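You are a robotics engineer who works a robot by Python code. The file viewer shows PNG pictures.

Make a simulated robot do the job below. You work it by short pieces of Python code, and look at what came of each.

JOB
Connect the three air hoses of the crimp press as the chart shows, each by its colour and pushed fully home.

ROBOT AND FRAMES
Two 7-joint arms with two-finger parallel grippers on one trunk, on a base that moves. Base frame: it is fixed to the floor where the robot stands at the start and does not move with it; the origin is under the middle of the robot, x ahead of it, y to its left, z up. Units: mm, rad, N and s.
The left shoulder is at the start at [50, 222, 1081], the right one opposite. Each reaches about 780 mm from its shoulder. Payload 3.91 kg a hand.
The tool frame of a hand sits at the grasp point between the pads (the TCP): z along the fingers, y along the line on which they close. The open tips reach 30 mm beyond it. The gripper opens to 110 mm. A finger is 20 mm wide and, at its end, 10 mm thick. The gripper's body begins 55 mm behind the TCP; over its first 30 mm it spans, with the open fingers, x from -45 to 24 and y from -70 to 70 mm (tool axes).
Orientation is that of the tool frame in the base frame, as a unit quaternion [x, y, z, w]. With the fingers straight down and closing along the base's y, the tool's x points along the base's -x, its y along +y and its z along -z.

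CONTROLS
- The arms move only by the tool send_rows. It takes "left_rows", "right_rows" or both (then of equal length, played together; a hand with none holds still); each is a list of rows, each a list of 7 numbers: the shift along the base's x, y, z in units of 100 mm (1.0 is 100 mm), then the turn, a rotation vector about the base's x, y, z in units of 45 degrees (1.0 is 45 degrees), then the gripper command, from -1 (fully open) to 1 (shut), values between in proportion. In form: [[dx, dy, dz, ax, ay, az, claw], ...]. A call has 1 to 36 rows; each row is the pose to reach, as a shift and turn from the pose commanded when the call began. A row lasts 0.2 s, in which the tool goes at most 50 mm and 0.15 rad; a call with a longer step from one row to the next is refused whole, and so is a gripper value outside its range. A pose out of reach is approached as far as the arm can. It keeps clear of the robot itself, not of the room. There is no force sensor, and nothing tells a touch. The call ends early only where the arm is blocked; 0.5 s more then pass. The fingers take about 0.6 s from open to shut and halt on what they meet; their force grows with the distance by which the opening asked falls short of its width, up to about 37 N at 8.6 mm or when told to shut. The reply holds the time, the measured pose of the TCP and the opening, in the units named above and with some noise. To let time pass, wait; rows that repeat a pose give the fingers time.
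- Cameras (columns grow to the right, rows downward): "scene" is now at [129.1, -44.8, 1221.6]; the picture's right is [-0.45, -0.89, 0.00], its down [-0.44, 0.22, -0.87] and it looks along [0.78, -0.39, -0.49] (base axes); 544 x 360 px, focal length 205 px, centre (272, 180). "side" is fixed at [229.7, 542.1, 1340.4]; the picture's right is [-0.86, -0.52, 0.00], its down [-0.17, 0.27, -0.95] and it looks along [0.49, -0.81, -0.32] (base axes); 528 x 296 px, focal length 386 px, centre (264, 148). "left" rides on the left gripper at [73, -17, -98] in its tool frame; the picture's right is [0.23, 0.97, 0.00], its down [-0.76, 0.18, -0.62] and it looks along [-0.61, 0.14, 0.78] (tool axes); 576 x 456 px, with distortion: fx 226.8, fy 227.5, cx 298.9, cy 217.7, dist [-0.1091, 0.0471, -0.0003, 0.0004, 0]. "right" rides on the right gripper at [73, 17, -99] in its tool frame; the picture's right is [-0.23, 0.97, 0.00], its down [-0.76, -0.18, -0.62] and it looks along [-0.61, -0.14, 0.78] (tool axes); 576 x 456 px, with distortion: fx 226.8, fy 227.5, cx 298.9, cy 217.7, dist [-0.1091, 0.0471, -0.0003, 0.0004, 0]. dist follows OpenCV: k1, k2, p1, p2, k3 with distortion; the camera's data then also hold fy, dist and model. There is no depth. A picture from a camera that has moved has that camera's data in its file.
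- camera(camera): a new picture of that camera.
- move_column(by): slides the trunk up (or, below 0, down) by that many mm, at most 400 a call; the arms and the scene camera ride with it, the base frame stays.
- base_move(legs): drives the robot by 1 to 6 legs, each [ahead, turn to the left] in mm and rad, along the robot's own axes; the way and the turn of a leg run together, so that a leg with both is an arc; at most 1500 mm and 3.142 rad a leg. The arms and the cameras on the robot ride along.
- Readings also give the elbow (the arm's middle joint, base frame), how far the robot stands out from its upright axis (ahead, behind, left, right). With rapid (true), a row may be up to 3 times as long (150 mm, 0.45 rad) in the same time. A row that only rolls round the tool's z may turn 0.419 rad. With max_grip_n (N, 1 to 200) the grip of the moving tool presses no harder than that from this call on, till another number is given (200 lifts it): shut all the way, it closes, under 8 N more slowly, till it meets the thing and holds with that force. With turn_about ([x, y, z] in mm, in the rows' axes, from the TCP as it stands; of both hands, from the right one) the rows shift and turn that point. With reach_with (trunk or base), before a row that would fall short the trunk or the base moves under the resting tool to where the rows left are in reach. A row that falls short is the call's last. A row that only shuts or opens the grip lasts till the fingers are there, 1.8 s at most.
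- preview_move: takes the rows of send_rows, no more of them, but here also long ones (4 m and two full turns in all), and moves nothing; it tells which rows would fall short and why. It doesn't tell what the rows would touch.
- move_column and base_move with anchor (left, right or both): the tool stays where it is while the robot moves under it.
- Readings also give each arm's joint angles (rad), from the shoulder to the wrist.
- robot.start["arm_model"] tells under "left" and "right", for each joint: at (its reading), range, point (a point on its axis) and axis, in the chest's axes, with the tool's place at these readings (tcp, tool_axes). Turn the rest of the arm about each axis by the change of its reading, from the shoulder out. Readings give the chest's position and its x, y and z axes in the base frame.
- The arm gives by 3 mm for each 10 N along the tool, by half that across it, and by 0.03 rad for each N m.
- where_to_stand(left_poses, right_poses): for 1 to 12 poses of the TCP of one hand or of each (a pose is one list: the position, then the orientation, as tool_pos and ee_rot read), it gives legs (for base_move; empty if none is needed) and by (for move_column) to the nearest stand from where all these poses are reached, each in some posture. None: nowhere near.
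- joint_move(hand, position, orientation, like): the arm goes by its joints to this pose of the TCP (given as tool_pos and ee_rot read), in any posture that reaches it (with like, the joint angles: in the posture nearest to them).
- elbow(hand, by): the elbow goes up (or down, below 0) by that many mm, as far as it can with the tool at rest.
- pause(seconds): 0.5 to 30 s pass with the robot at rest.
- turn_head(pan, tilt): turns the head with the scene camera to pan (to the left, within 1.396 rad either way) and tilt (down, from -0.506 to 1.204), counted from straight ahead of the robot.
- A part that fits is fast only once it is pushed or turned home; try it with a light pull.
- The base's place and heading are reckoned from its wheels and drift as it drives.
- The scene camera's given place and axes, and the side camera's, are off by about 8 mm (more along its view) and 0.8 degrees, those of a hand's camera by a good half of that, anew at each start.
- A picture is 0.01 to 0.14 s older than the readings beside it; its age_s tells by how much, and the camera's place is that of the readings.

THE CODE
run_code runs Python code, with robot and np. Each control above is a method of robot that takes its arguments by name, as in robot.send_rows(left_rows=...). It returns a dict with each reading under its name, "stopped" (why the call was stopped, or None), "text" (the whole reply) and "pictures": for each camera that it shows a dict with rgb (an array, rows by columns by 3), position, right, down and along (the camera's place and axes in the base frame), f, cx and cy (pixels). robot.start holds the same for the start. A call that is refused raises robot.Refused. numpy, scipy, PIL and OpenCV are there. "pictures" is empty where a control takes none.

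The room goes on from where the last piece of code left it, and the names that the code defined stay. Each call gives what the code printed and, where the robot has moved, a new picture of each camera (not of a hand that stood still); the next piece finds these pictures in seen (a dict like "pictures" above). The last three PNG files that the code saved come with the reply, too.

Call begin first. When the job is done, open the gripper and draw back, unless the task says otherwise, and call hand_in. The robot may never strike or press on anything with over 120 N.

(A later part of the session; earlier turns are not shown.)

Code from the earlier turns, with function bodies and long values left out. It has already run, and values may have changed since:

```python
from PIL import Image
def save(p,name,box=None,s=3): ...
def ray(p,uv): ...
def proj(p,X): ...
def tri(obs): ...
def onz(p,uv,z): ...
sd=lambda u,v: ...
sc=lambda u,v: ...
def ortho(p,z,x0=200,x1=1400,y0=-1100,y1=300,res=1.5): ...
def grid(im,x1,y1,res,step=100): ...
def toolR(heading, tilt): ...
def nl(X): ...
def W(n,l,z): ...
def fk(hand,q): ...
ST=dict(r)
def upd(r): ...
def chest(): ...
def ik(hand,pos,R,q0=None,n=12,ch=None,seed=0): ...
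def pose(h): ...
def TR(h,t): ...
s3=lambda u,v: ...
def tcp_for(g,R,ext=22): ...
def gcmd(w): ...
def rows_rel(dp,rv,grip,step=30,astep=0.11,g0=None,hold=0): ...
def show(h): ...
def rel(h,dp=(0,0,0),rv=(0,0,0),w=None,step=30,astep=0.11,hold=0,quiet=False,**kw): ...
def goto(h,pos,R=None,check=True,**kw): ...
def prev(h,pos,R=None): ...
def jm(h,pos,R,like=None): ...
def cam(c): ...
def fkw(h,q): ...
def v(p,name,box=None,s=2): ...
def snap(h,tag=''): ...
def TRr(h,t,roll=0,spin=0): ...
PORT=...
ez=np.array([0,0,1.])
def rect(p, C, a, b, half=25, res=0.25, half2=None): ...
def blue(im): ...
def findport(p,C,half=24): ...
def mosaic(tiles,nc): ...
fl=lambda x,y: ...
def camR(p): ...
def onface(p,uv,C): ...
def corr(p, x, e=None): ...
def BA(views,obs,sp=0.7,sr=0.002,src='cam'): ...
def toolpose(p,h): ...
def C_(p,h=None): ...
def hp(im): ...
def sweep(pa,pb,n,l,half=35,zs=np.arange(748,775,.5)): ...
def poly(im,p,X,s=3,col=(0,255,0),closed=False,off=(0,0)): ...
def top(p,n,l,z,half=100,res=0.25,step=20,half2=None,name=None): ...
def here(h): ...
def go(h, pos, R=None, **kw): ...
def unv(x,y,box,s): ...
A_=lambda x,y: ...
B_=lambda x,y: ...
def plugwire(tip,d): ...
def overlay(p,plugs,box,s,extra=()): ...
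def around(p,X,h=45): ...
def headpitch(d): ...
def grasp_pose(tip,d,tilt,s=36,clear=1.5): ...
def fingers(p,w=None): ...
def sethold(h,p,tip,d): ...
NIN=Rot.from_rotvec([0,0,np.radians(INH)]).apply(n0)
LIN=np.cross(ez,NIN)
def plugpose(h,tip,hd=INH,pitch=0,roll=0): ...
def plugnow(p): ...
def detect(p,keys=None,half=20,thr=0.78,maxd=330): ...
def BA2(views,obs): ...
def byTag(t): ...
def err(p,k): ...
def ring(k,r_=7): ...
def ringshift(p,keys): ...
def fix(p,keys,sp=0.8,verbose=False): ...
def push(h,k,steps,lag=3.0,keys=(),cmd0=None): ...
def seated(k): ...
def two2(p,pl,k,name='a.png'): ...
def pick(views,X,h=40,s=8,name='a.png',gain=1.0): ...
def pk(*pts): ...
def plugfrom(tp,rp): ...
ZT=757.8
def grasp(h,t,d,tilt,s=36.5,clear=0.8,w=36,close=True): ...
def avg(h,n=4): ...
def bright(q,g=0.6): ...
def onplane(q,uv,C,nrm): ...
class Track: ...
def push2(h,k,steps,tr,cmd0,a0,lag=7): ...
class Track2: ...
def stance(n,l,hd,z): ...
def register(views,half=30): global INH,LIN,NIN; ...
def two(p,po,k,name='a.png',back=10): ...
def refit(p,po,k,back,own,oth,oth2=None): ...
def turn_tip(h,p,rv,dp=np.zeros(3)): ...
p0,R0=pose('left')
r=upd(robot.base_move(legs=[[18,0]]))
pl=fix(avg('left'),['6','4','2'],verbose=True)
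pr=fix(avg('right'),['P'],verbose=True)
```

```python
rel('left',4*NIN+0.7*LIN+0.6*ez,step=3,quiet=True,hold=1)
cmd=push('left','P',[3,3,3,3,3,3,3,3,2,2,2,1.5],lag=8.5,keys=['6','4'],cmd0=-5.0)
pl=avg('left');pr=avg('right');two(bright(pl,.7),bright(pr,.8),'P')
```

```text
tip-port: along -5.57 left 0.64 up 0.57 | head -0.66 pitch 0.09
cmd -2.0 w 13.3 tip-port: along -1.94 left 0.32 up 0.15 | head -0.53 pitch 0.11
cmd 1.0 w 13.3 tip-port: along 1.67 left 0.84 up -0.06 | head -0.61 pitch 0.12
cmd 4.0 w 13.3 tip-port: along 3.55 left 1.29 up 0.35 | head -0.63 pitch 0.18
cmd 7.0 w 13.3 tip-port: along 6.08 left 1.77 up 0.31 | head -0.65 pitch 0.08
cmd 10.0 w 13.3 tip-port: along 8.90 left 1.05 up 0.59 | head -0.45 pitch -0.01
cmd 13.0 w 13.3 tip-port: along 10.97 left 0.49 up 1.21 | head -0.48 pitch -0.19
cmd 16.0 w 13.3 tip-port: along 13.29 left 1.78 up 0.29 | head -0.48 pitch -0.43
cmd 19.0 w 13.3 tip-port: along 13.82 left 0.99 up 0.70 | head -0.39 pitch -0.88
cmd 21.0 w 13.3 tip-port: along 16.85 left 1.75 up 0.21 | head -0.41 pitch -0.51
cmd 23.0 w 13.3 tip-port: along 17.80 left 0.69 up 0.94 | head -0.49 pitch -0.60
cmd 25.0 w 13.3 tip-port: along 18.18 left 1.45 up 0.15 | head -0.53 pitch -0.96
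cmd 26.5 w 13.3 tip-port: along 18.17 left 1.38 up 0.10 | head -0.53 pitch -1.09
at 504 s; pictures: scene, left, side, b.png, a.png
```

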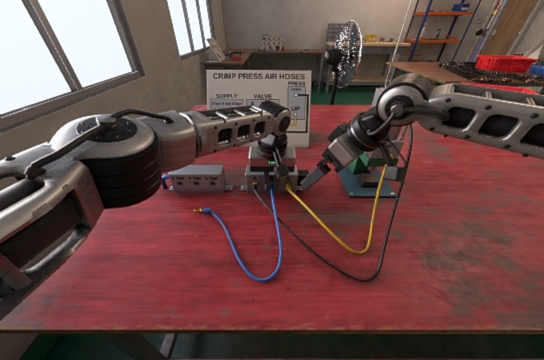

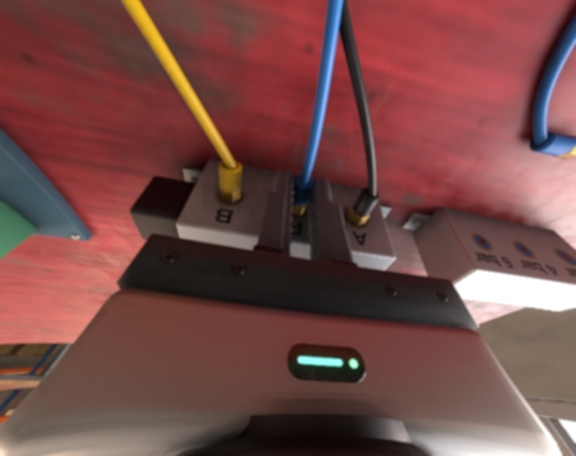

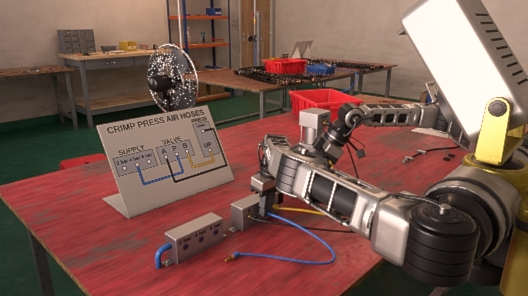

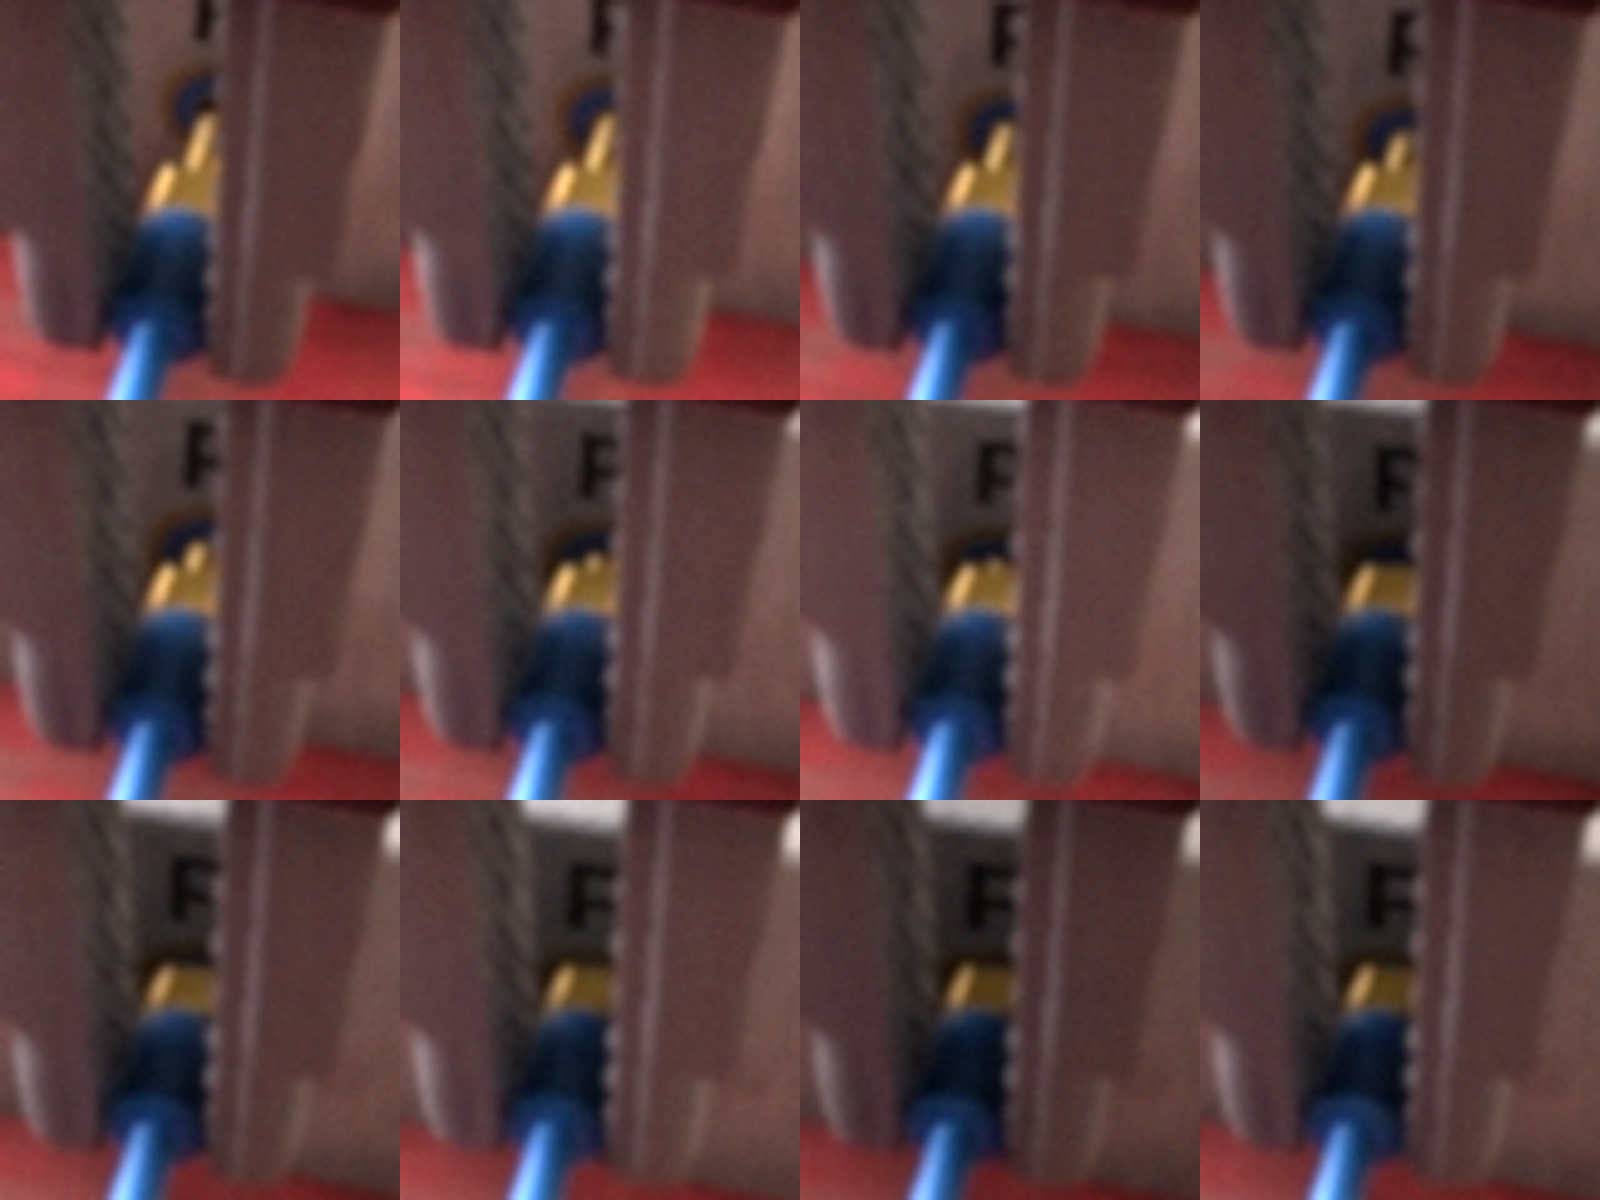

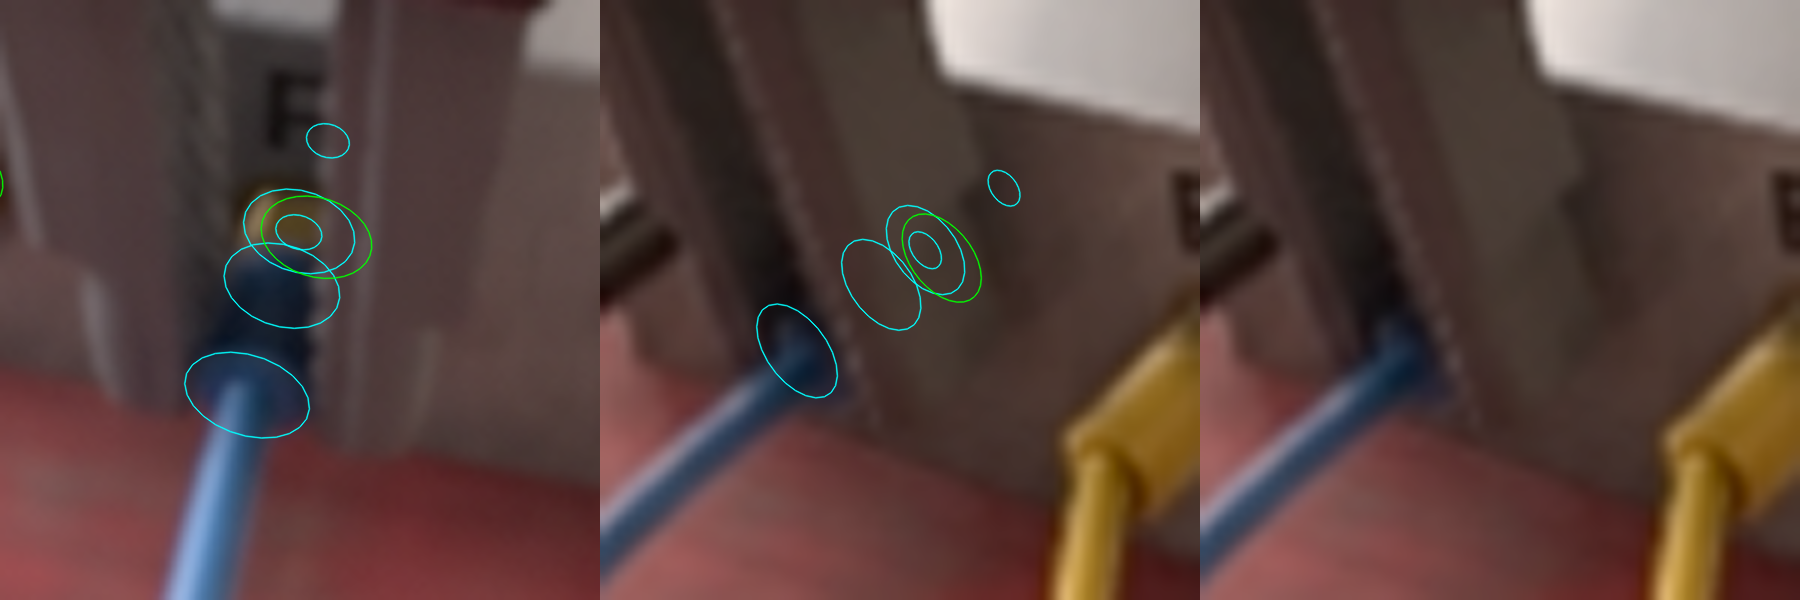

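```python
cmd=push('left','P',[-4,-4,-3.5,4.5],lag=99,keys=['6','4'],cmd0=cmd)
rel('left',-1.5*NIN,quiet=True,hold=1)
rel('left',w=28,hold=2)
rel('left',-12*NIN+55*ez,step=10)
pl=avg('left');pr=avg('right');two2(bright(pl,.7),bright(pr,.7),'P')
go('right',W(650,-330,1030),TR(20,25),step=25)
go('left',W(730,20,860),TR(15,5),w=70,step=25);pa=C_(snap('left','b2a'));top(pa,720,20,ZT+7,80,.2,20,name='c.png')
```

```text
tip-port: along 18.21 left 1.45 up 0.07 | head -0.53 pitch -1.09
cmd 22.5 w 13.3 tip-port: along 18.70 left 1.55 up 0.19 | head -0.43 pitch -0.68
cmd 18.5 w 13.3 tip-port: along 18.65 left 1.55 up 0.11 | head -0.48 pitch -0.04
cmd 15.0 w 13.3 tip-port: along 18.19 left 1.39 up 0.16 | head -0.59 pitch 0.40
cmd 19.5 w 13.3 tip-port: along 18.02 left 1.05 up 0.46 | head -0.48 pitch -0.11
left nl [ 791.9 -165.7  823.5] head -0.5 tilt 9.8 roll -0.1 w 28.5 q [ 1.61 -0.1  -1.84  0.71  1.68 -1.3   0.8 ] elb [ 542.   20. 1049.] stopped None t 508.4
left nl [ 778.1 -166.7  878.9] head -0.6 tilt 10.0 roll -0.2 w 28.5 q [ 1.73 -0.05 -1.82  0.84  1.73 -1.37  0.86] elb [ 542.   36. 1084.] stopped None t 510.0
right nl [ 651.3 -329.3 1030.1] head 20.4 tilt 25.0 roll 0.3 w 110.0 q [ 1.97  0.91 -1.51  1.95 -1.48  1.5  -2.42] elb [ 432. -595. 1120.] stopped None t 511.7
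left nl [728.   20.4 859.5] head 14.7 tilt 5.2 roll 0.0 w 69.6 q [ 1.78  0.56 -1.88  1.44  1.69 -1.35  1.11] elb [ 507.  213. 1096.] stopped None t 513.8
at 514 s; pictures: scene, right, left, side, b.png, a.png, c.png
```

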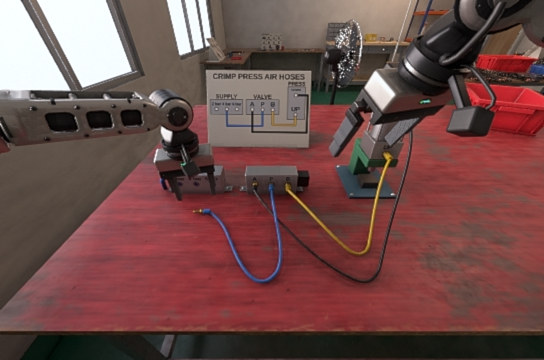

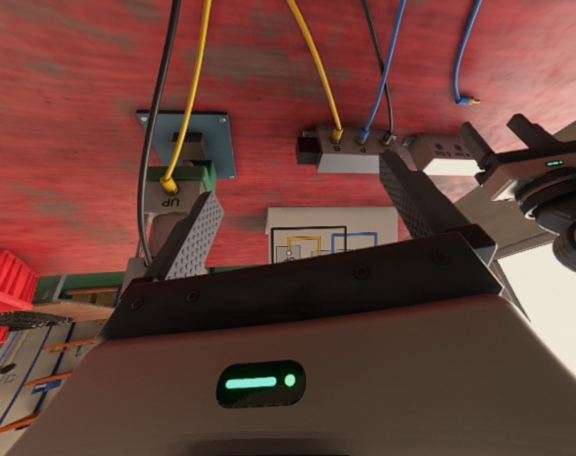

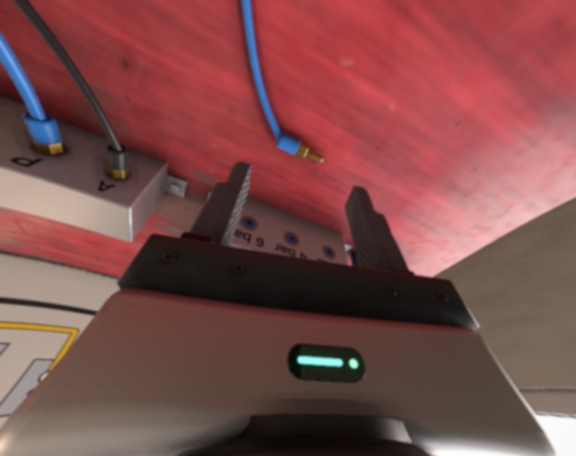

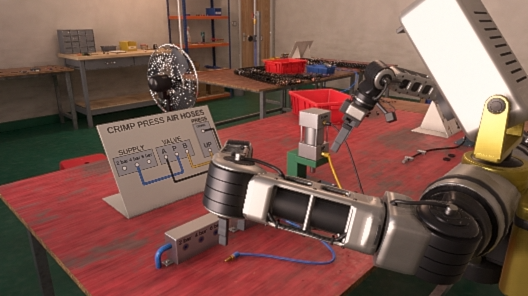

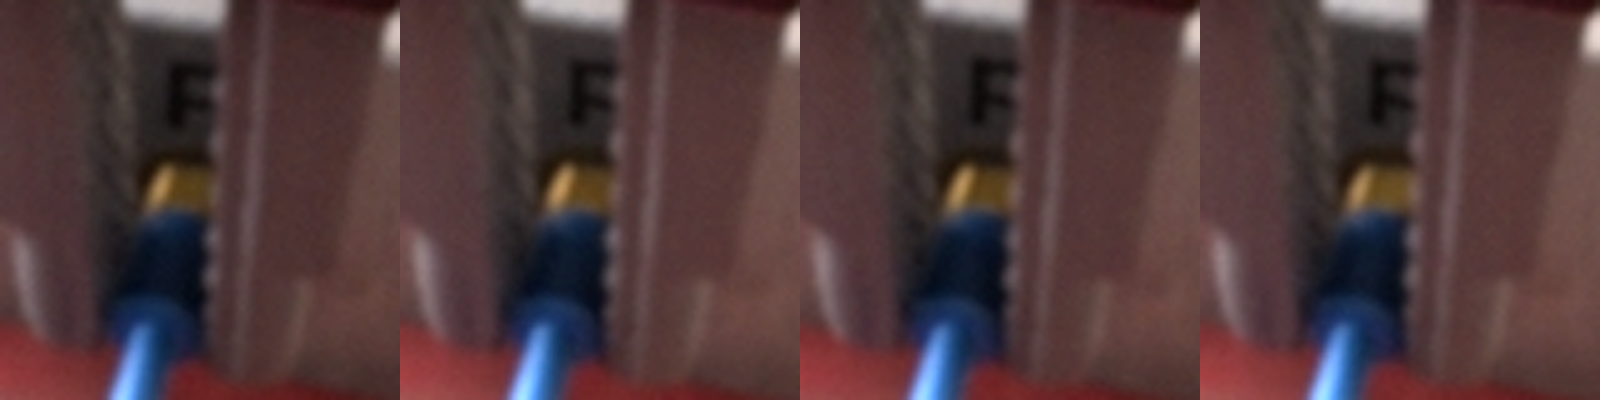

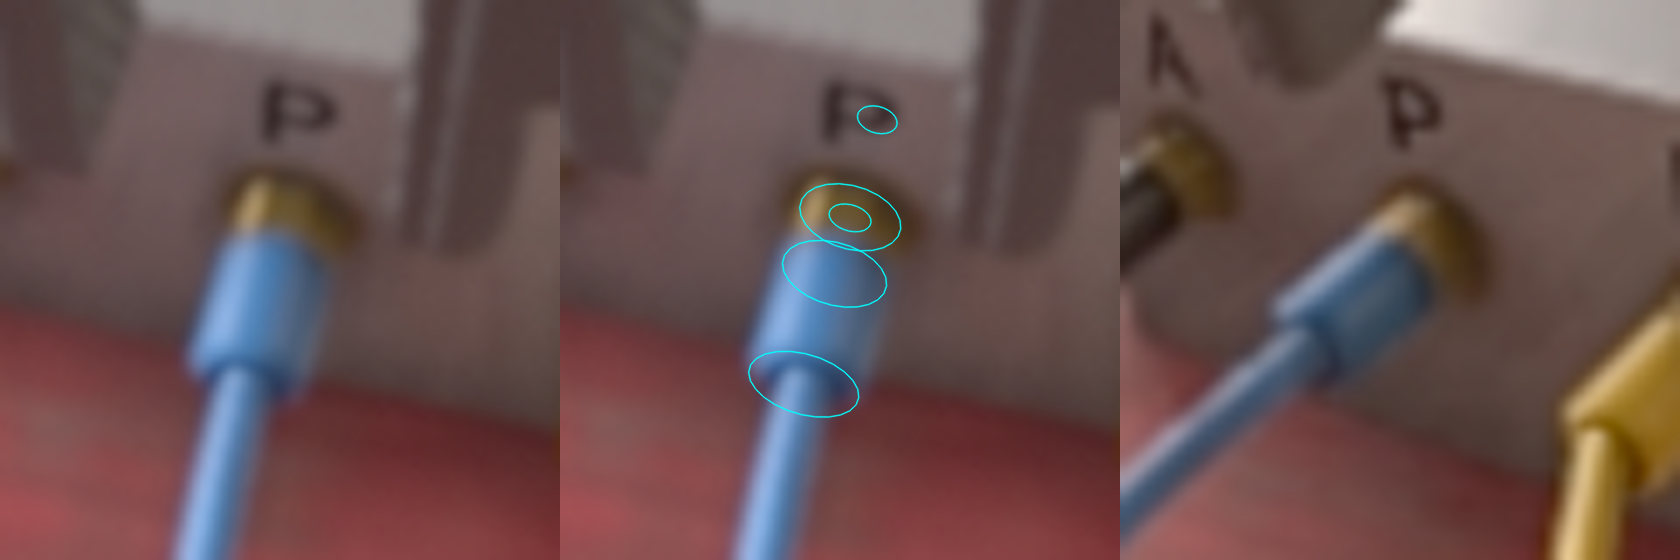

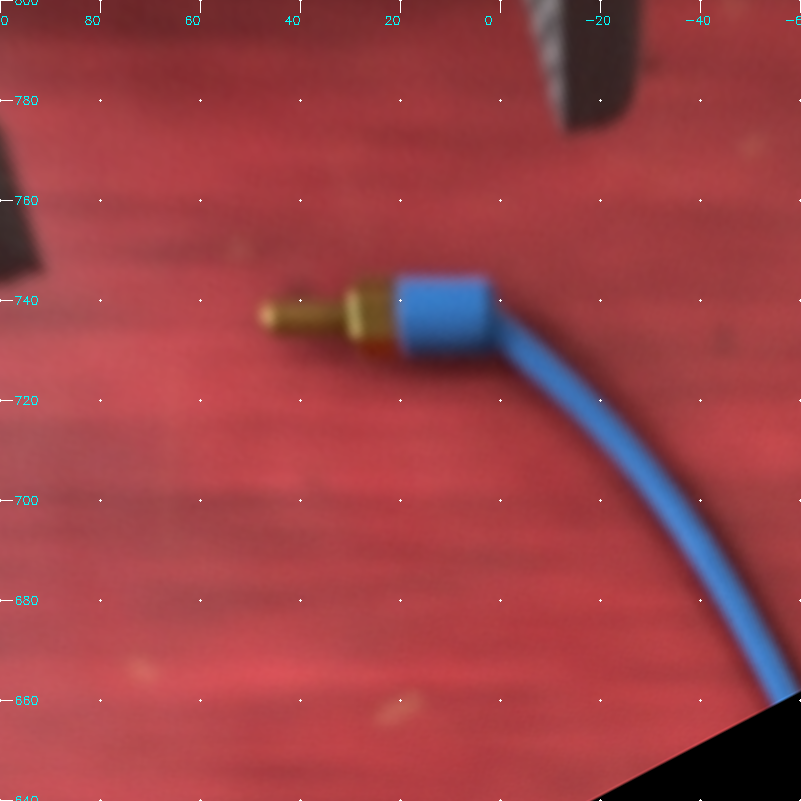

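```python
go('left',W(737,5,835),TR(90,13),w=50,step=25);pb=C_(snap('left','b2b'))
pick([bright(pa,.8),bright(pb,.8)],W(737,24,765))
```

```text
left nl [736.4   3.4 833.5] head 90.3 tilt 12.8 roll -0.0 w 49.8 q [ 1.77  0.32 -2.01  1.23  1.73 -1.46  2.42] elb [ 533.  152. 1093.] stopped None t 517.3
at 518 s; pictures: scene, left, side, a.png
```

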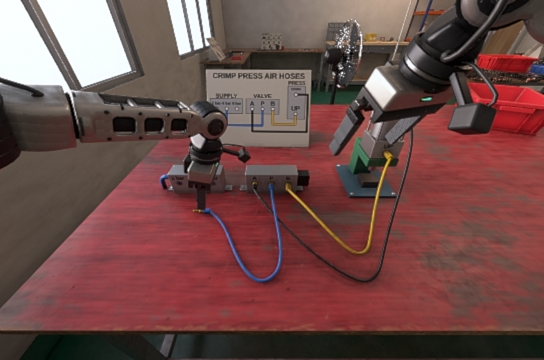

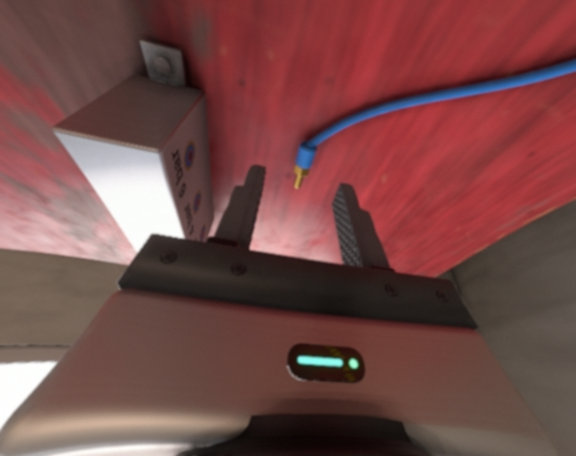

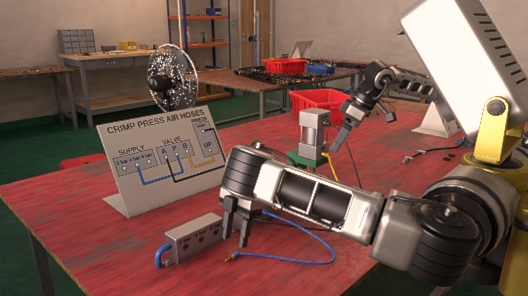

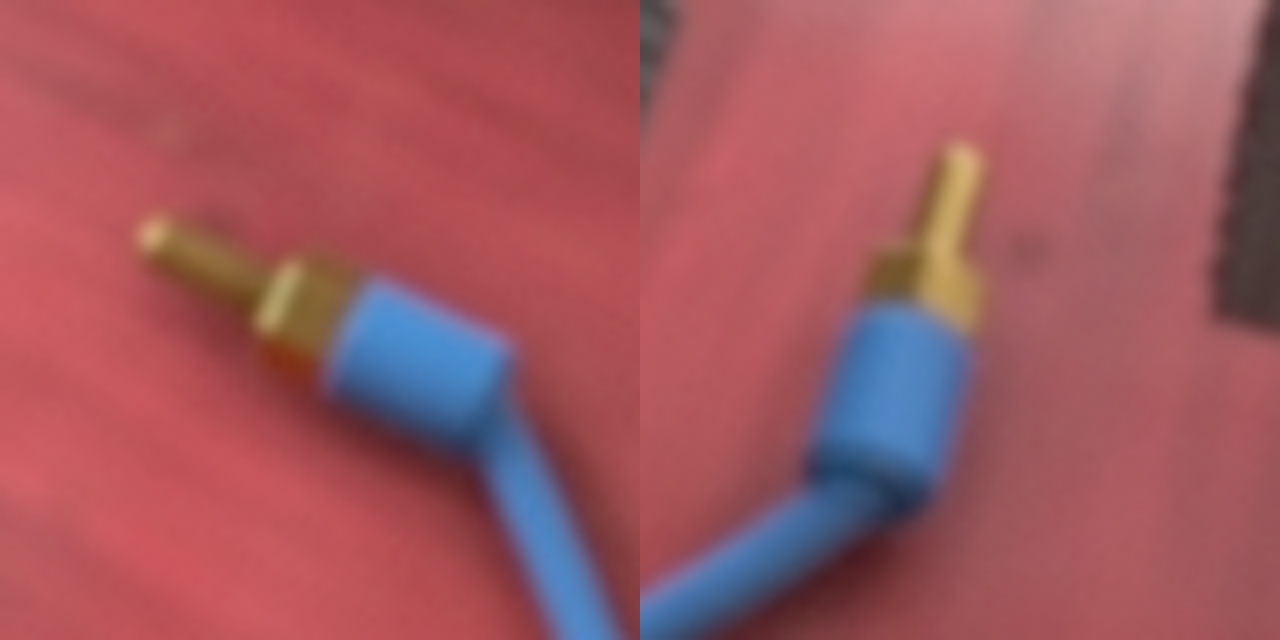

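```python
t6,d6=plugfrom([(143,236),(960,160)],[(490,400),(866,485)])
hd,pt=headpitch(d6)
p=grasp('left',t6,d6,13+max(pt,0)*.6,s=35,clear=1.5,w=34)
```

```text
[733.489  45.142 768.319] [1.334 1.334]
[734.274   0.587 768.496] [1.398 1.398]
len 44.56242384560335 (np.float64(91.00941568117109), np.float64(-0.2275047362791967))
heading 91.0 pitch -0.2 ext 22.9
left nl [736.5   5.4 812.6] head 90.8 tilt 12.7 roll 0.0 w 33.8 q [ 1.73  0.33 -2.02  1.23  1.71 -1.42  2.44] elb [ 535.  152. 1081.] stopped None t 518.5
left nl [734.    5.1 790. ] head 91.2 tilt 12.9 roll -0.0 w 33.8 q [ 1.71  0.31 -2.06  1.22  1.71 -1.38  2.45] elb [ 535.  146. 1074.] stopped None t 519.4
pos err [-0.262 -0.026 -0.108] [-0.118  0.003  0.347]
left nl [733.6   4.8 790. ] head 91.2 tilt 12.9 roll -0.0 w 13.5 q [ 1.71  0.31 -2.06  1.22  1.71 -1.38  2.46] elb [ 535.  146. 1074.] stopped None t 521.7
in tool [-34.462  -0.96   30.835] [-0.974 -0.007  0.228]
rel tilt 13.16432527161079
at 522 s; pictures: scene, left, side, a.png
```

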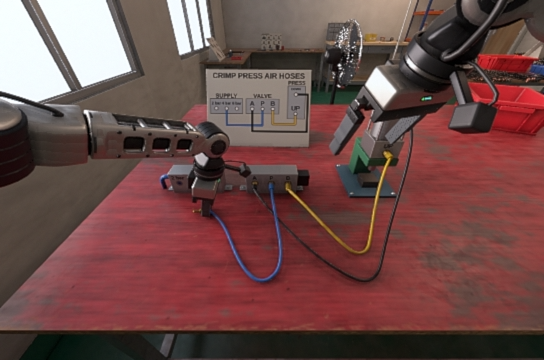

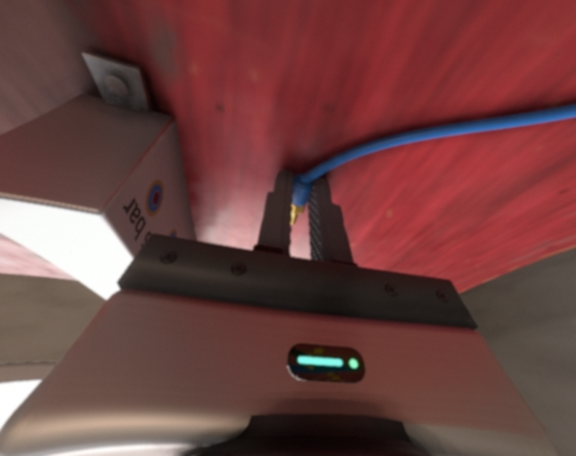

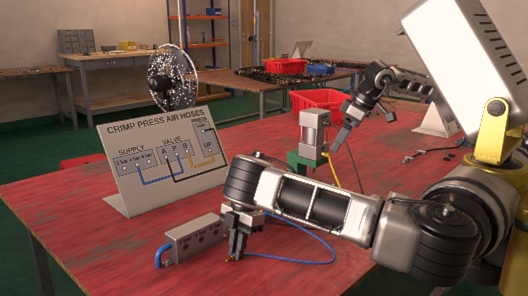

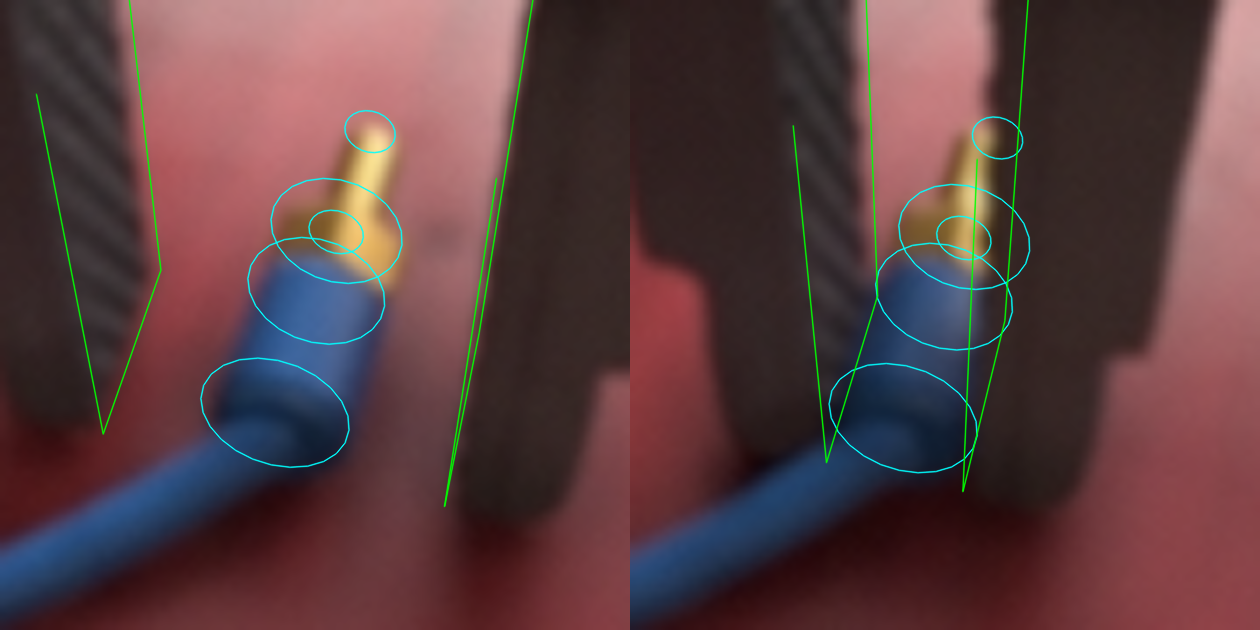

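```python
rel('left',[0,0,45],step=12,quiet=True)
go('left',*plugpose('left',PORT['4']-45*NIN+15*ez),step=12,astep=.08)
go('left',*plugpose('left',PORT['4']-22*NIN),step=8)
go('right',W(710,-180,960),TR(42,30),w=14,step=25)
go('right',W(735,-125,880),TR(42,30),step=20)
upd(robot.pause(seconds=.5))
pl=fix(avg('left'),['6','2'],verbose=True);err(pl,'4')
pr=fix(avg('right'),['6','4','2'],verbose=True)
two(bright(pl,.7),bright(pr,.8),'4',back=25)
```

```text
left nl [732.9  54.7 834.1] head -1.2 tilt 13.6 roll -0.2 w 13.4 q [ 1.8   0.69 -1.99  1.58  1.57 -1.15  0.87] elb [ 483.  249. 1088.] stopped None t 528.0
left nl [752.3  55.2 820. ] head -0.4 tilt 13.3 roll -0.1 w 13.4 q [ 1.77  0.63 -2.    1.47  1.59 -1.11  0.83] elb [ 496.  234. 1083.] stopped None t 529.3
right nl [ 709.2 -178.3  961.3] head 41.6 tilt 29.6 roll -0.1 w 14.5 q [ 1.78  0.51 -1.57  1.69 -1.62  1.19 -2.64] elb [ 517. -498. 1099.] stopped None t 531.4
right nl [ 733.3 -123.5  880.3] head 42.0 tilt 29.9 roll 0.2 w 14.5 q [ 1.63  0.32 -1.65  1.52 -1.77  1.05 -2.61] elb [ 540. -449. 1058.] stopped None t 533.0
fix ['6'] [-0.432 -0.852 -0.428]
tip-port: along -22.42 left 0.30 up -0.83 | head -0.44 pitch 0.21
fix ['6'] [0.395 0.203 0.835]
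at 533 s; pictures: scene, right, left, side, a.png
```

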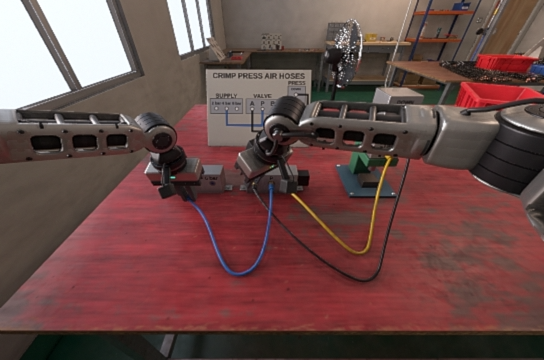

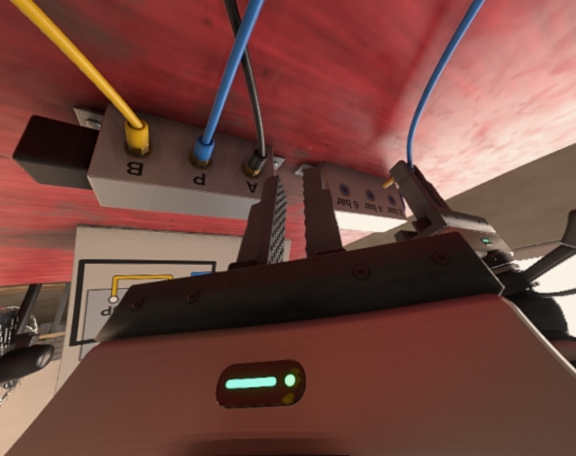

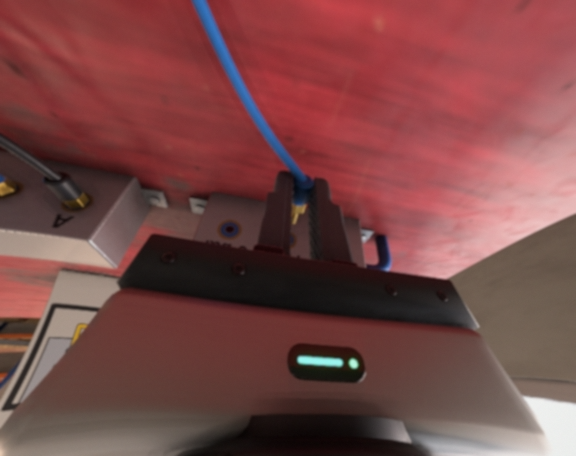

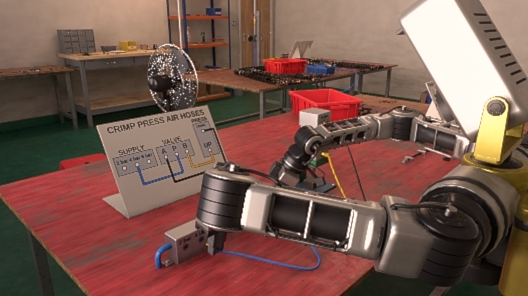

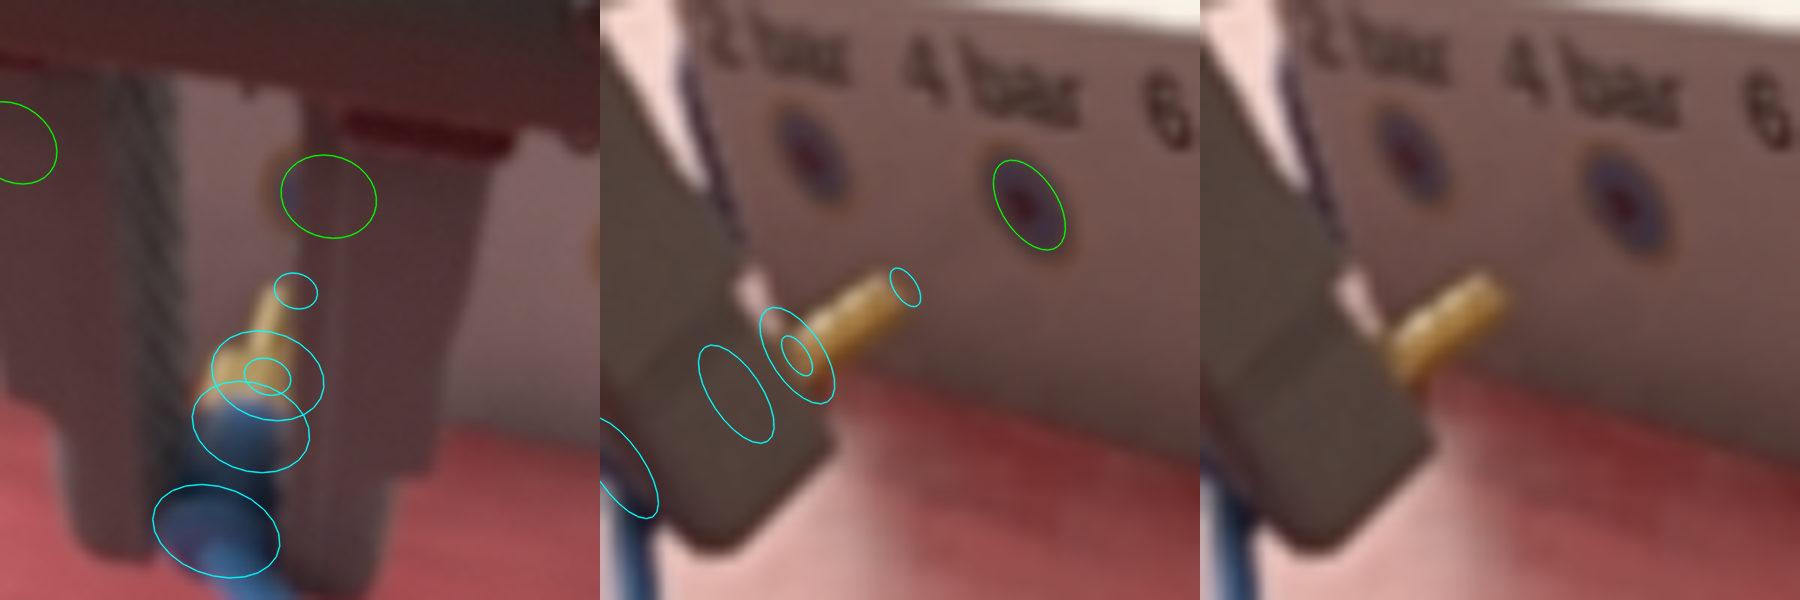

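```python
refit(pl,pr,'4',25,(288,297),(902,288),(797,355))
e=err(pl,'4')
rel('left',(-6-e[0])*NIN-(e[1]-.2)*LIN-e[2]*ez,step=4,hold=1,quiet=True);upd(robot.pause(seconds=.5))
pl=fix(avg('left'),['6','2'],verbose=True);err(pl,'4')
pr=fix(avg('right'),['6','4','2'],verbose=True)
two(bright(pl,.7),bright(pr,.8),'4',back=10)
```

```text
old [-34.462   0.     30.835] new [-34.188   0.867  31.481] miss [0.375 0.375]
tilt old 13.2 new 12.9 17.50803294333171
tip-port: along -22.54 left 1.17 up -1.52 | head -0.44 pitch 0.21
fix ['6'] [-0.672  0.38  -1.03 ]
tip-port: along -6.63 left 0.52 up 0.38 | head -0.42 pitch 0.21
fix ['6'] [0.382 0.209 0.826]
at 535 s; pictures: scene, left, side, a.png
```

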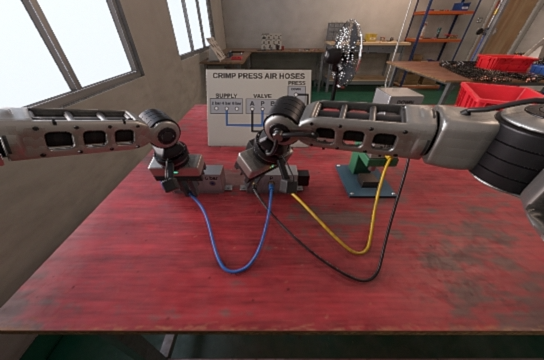

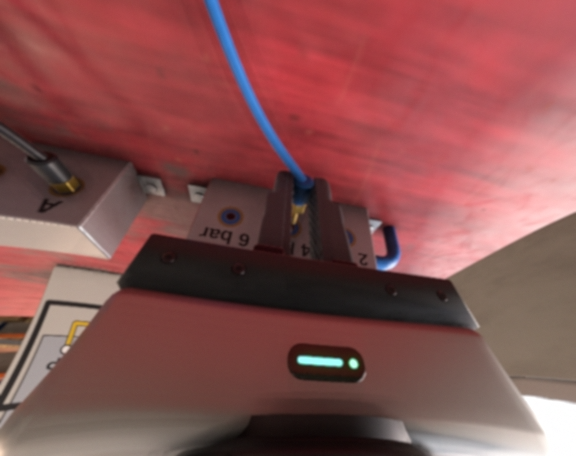

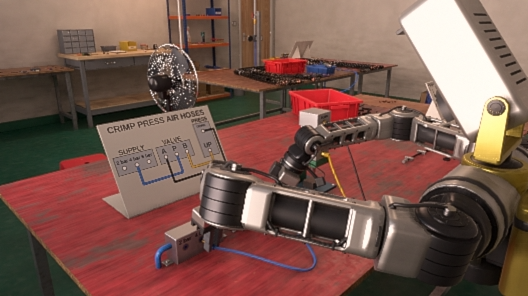

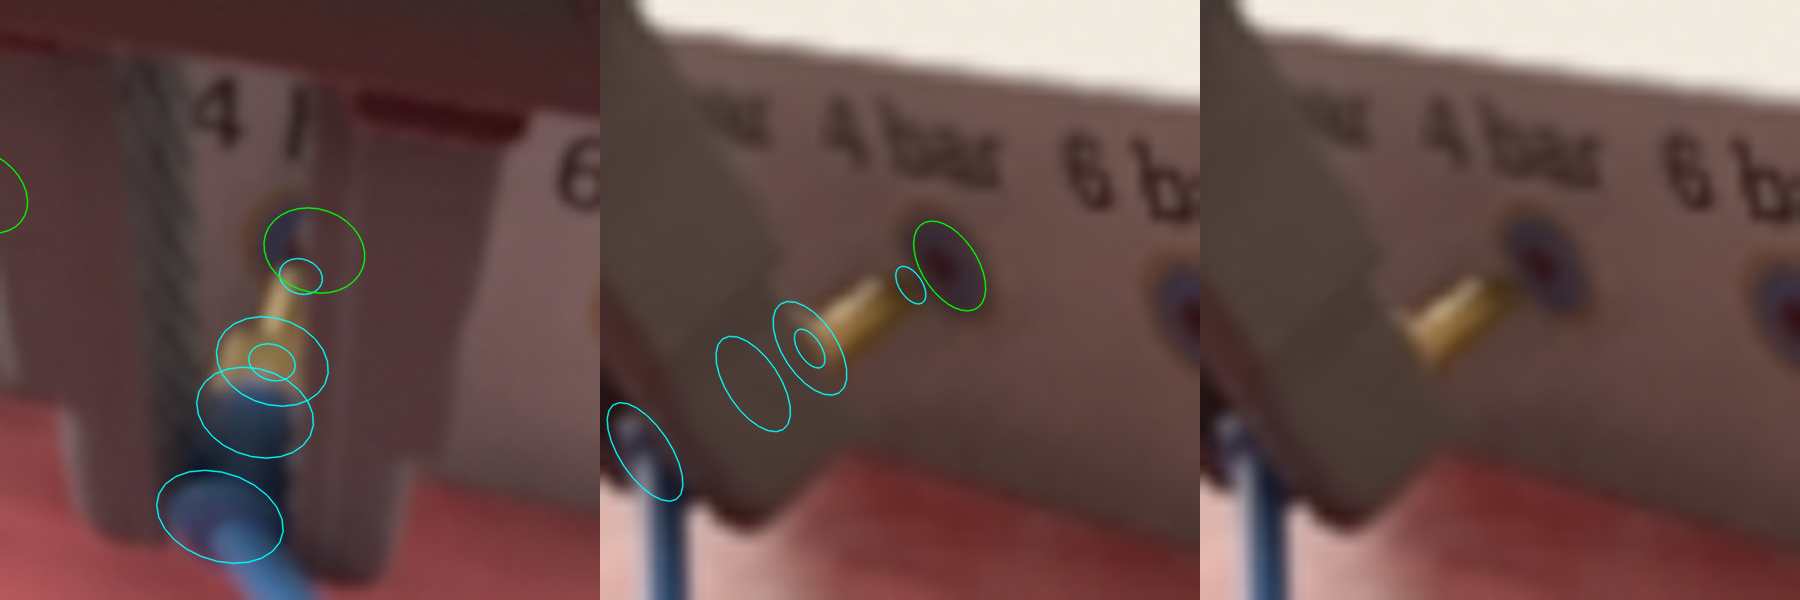

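```python
cmd=push('left','4',[4,3,3,3,3,3,3,3,2,2,2,2],lag=8.5,keys=['6','2'],cmd0=-6.5)
```

```text
tip-port: along -6.63 left 0.52 up 0.39 | head -0.42 pitch 0.21
cmd -2.5 w 13.4 tip-port: along -2.00 left 0.53 up -0.08 | head -0.36 pitch 0.22
cmd 0.5 w 13.4 tip-port: along 1.75 left 0.66 up -0.45 | head -0.44 pitch 0.20
cmd 3.5 w 13.4 tip-port: along 2.56 left 0.56 up -0.23 | head -0.49 pitch -0.22
cmd 6.5 w 13.4 tip-port: along 5.58 left 0.43 up 0.63 | head -0.42 pitch 0.05
cmd 9.5 w 13.4 tip-port: along 6.66 left 0.45 up 0.61 | head -0.37 pitch -0.21
cmd 12.5 w 13.4 tip-port: along 10.46 left 0.57 up 0.85 | head -0.39 pitch -0.14
cmd 15.5 w 13.4 tip-port: along 11.83 left 0.54 up 0.63 | head -0.43 pitch -0.51
cmd 18.5 w 13.4 tip-port: along 13.07 left 0.50 up 0.71 | head -0.44 pitch -0.65
cmd 20.5 w 13.4 tip-port: along 13.58 left 0.55 up 0.85 | head -0.44 pitch -0.97
cmd 22.5 w 13.4 tip-port: along 17.55 left 0.68 up 0.78 | head -0.50 pitch -1.03
cmd 24.5 w 13.4 tip-port: along 17.90 left 0.68 up 0.77 | head -0.51 pitch -1.04
cmd 26.5 w 13.4 tip-port: along 18.01 left 0.72 up 0.65 | head -0.40 pitch -1.28
at 543 s; pictures: scene, left, side, b.png
```

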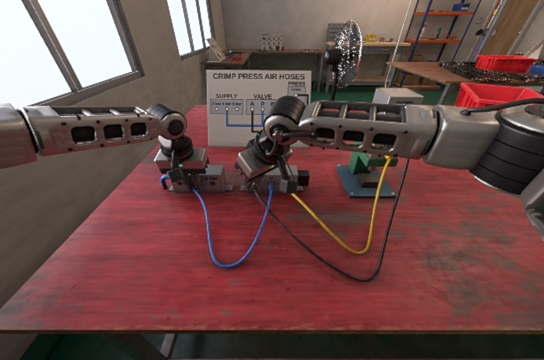

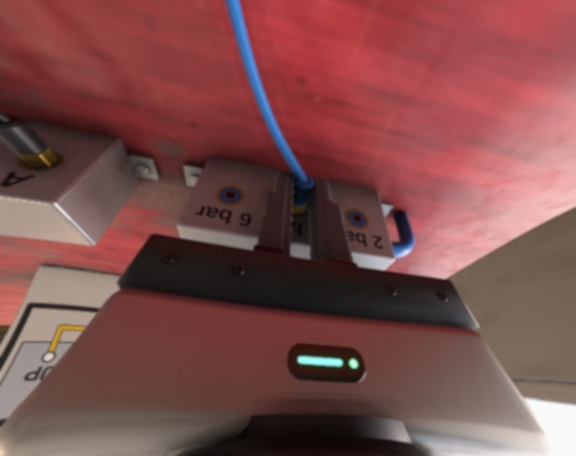

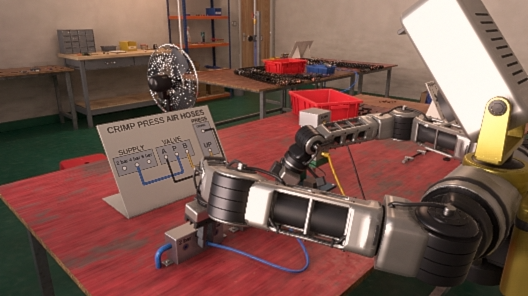

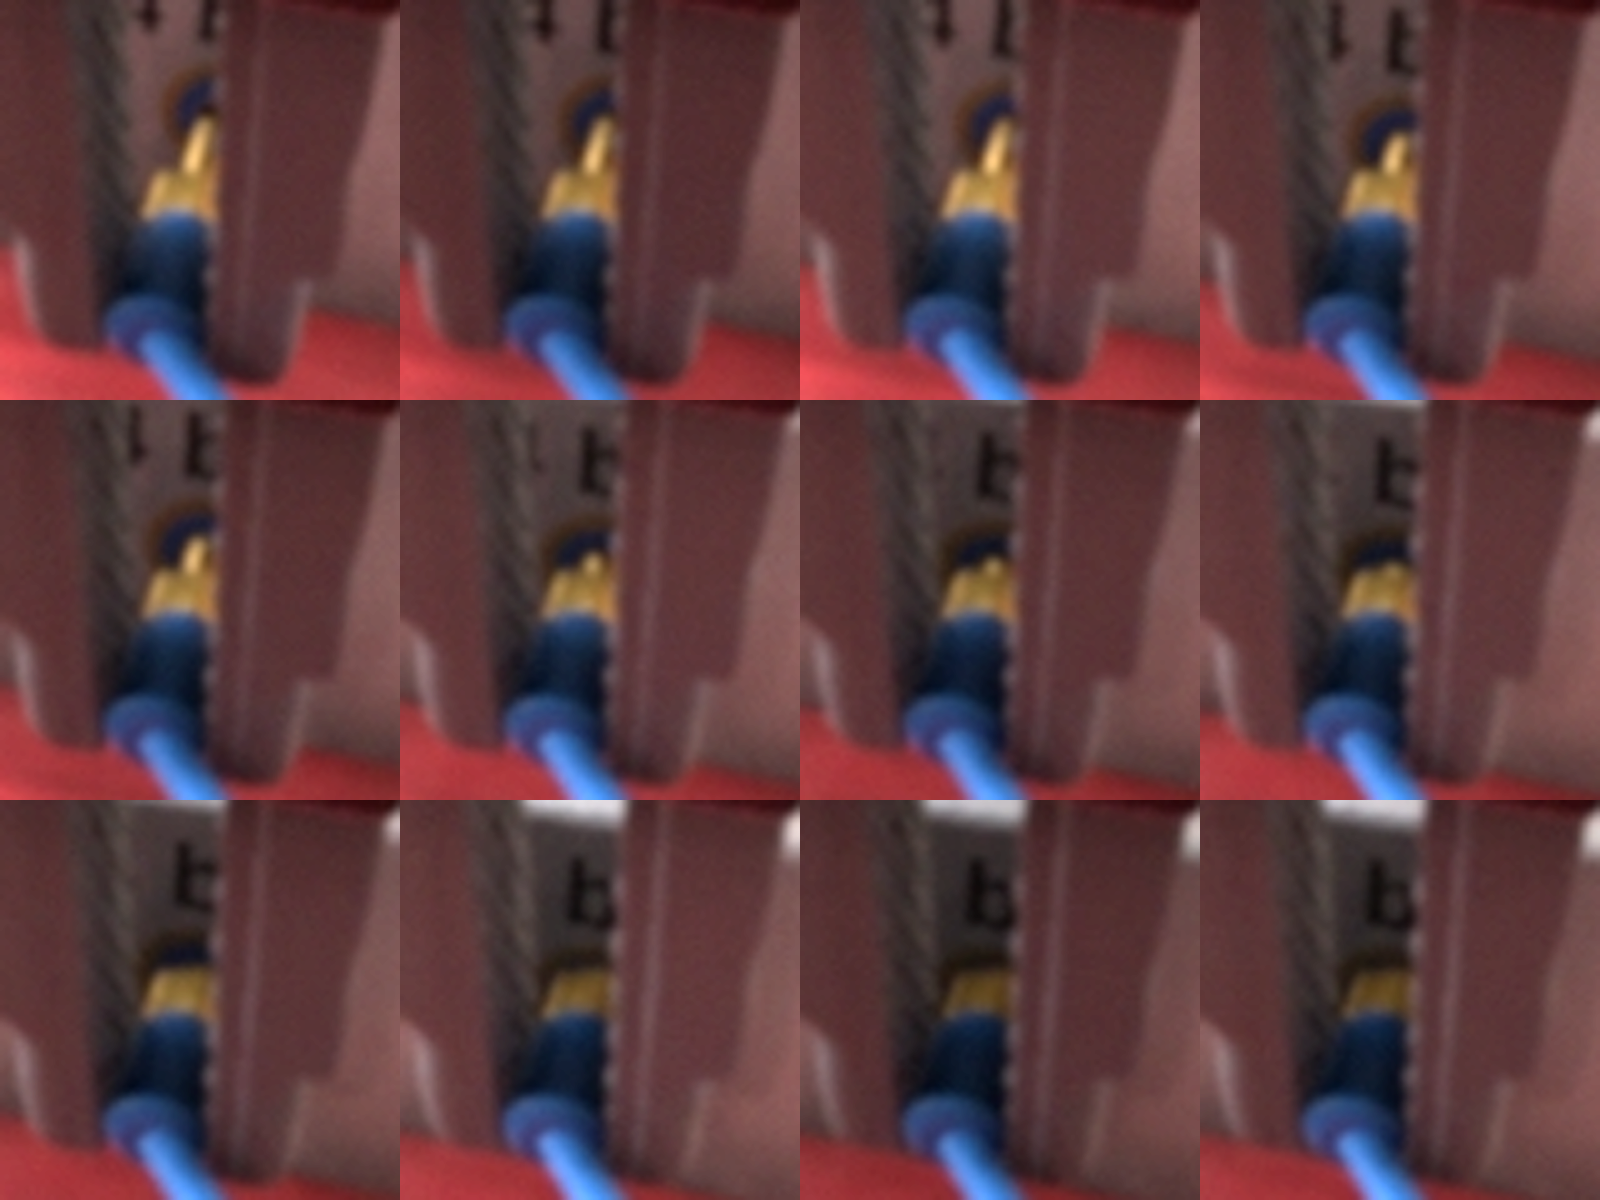

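```python
cmd=push('left','4',[-4,-4,-3.5,4.5],lag=99,keys=['6','2'],cmd0=cmd)
rel('left',-1.5*NIN,quiet=True,hold=1)
rel('left',w=32,hold=2)
rel('left',-12*NIN+60*ez,step=10)
go('right',W(720,-200,940),TR(0,15),w=110,step=25)
go('left',W(785,10,885),TR(-90,0),w=110,step=25)
upd(robot.pause(seconds=.5));pl=avg('left')
go('left',W(680,160,980),TR(-30,15),step=30)
go('right',W(780,-215,885),TR(-90,0),step=25)
upd(robot.pause(seconds=.5));pr=avg('right')
a=top(bright(pr,.7),800,-166,798.5,75,.125,20,half2=35);b=top(bright(pl,.7),800,54,798.5,75,.125,20,half2=35)
Image.fromarray(np.vstack([a,b])).save('a.png')
```

```text
tip-port: along 18.00 left 0.72 up 0.68 | head -0.40 pitch -1.28
cmd 22.5 w 13.4 tip-port: along 17.85 left 0.71 up 0.85 | head -0.52 pitch -0.93
cmd 18.5 w 13.4 tip-port: along 17.80 left 0.72 up 0.93 | head -0.41 pitch -0.46
cmd 15.0 w 13.4 tip-port: along 17.70 left 0.77 up 1.17 | head -0.42 pitch 0.24
cmd 19.5 w 13.4 tip-port: along 17.55 left 0.73 up 1.22 | head -0.44 pitch -0.17
left nl [792.9  53.2 821.3] head -0.4 tilt 13.1 roll 0.5 w 32.4 q [ 1.7   0.52 -1.95  1.22  1.64 -1.15  0.69] elb [ 514.  202. 1071.] stopped None t 547.7
left nl [780.4  53.5 882.9] head -0.4 tilt 13.1 roll 0.5 w 32.4 q [ 1.83  0.57 -1.92  1.31  1.68 -1.25  0.71] elb [ 502.  217. 1104.] stopped None t 549.5
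right nl [ 719.  -198.   938.1] head 0.1 tilt 15.5 roll 0.1 w 109.7 q [ 1.8   0.34 -1.65  1.48 -1.6   1.48 -1.99] elb [ 530. -451. 1112.] stopped None t 551.5
left nl [786.2   8.7 883.2] head -90.3 tilt 0.2 roll -0.5 w 110.1 q [ 1.7   0.32 -1.77  0.92  1.76 -1.52 -1.  ] elb [ 537.  148. 1083.] stopped None t 555.0
left nl [680.8 159.8 981.4] head -29.9 tilt 14.9 roll 0.0 w 110.1 q [ 1.96  1.09 -1.71  1.68  1.75 -1.49  0.08] elb [ 392.  328. 1110.] stopped None t 558.0
right nl [ 780.1 -212.2  885.6] head -90.1 tilt -0.3 roll -0.0 w 109.7 q [ 1.64  0.12 -1.65  0.82 -1.46  1.57 -0.86] elb [ 549. -388. 1074.] stopped None t 561.4
at 562 s; pictures: scene, right, left, side, b.png, a.png
```

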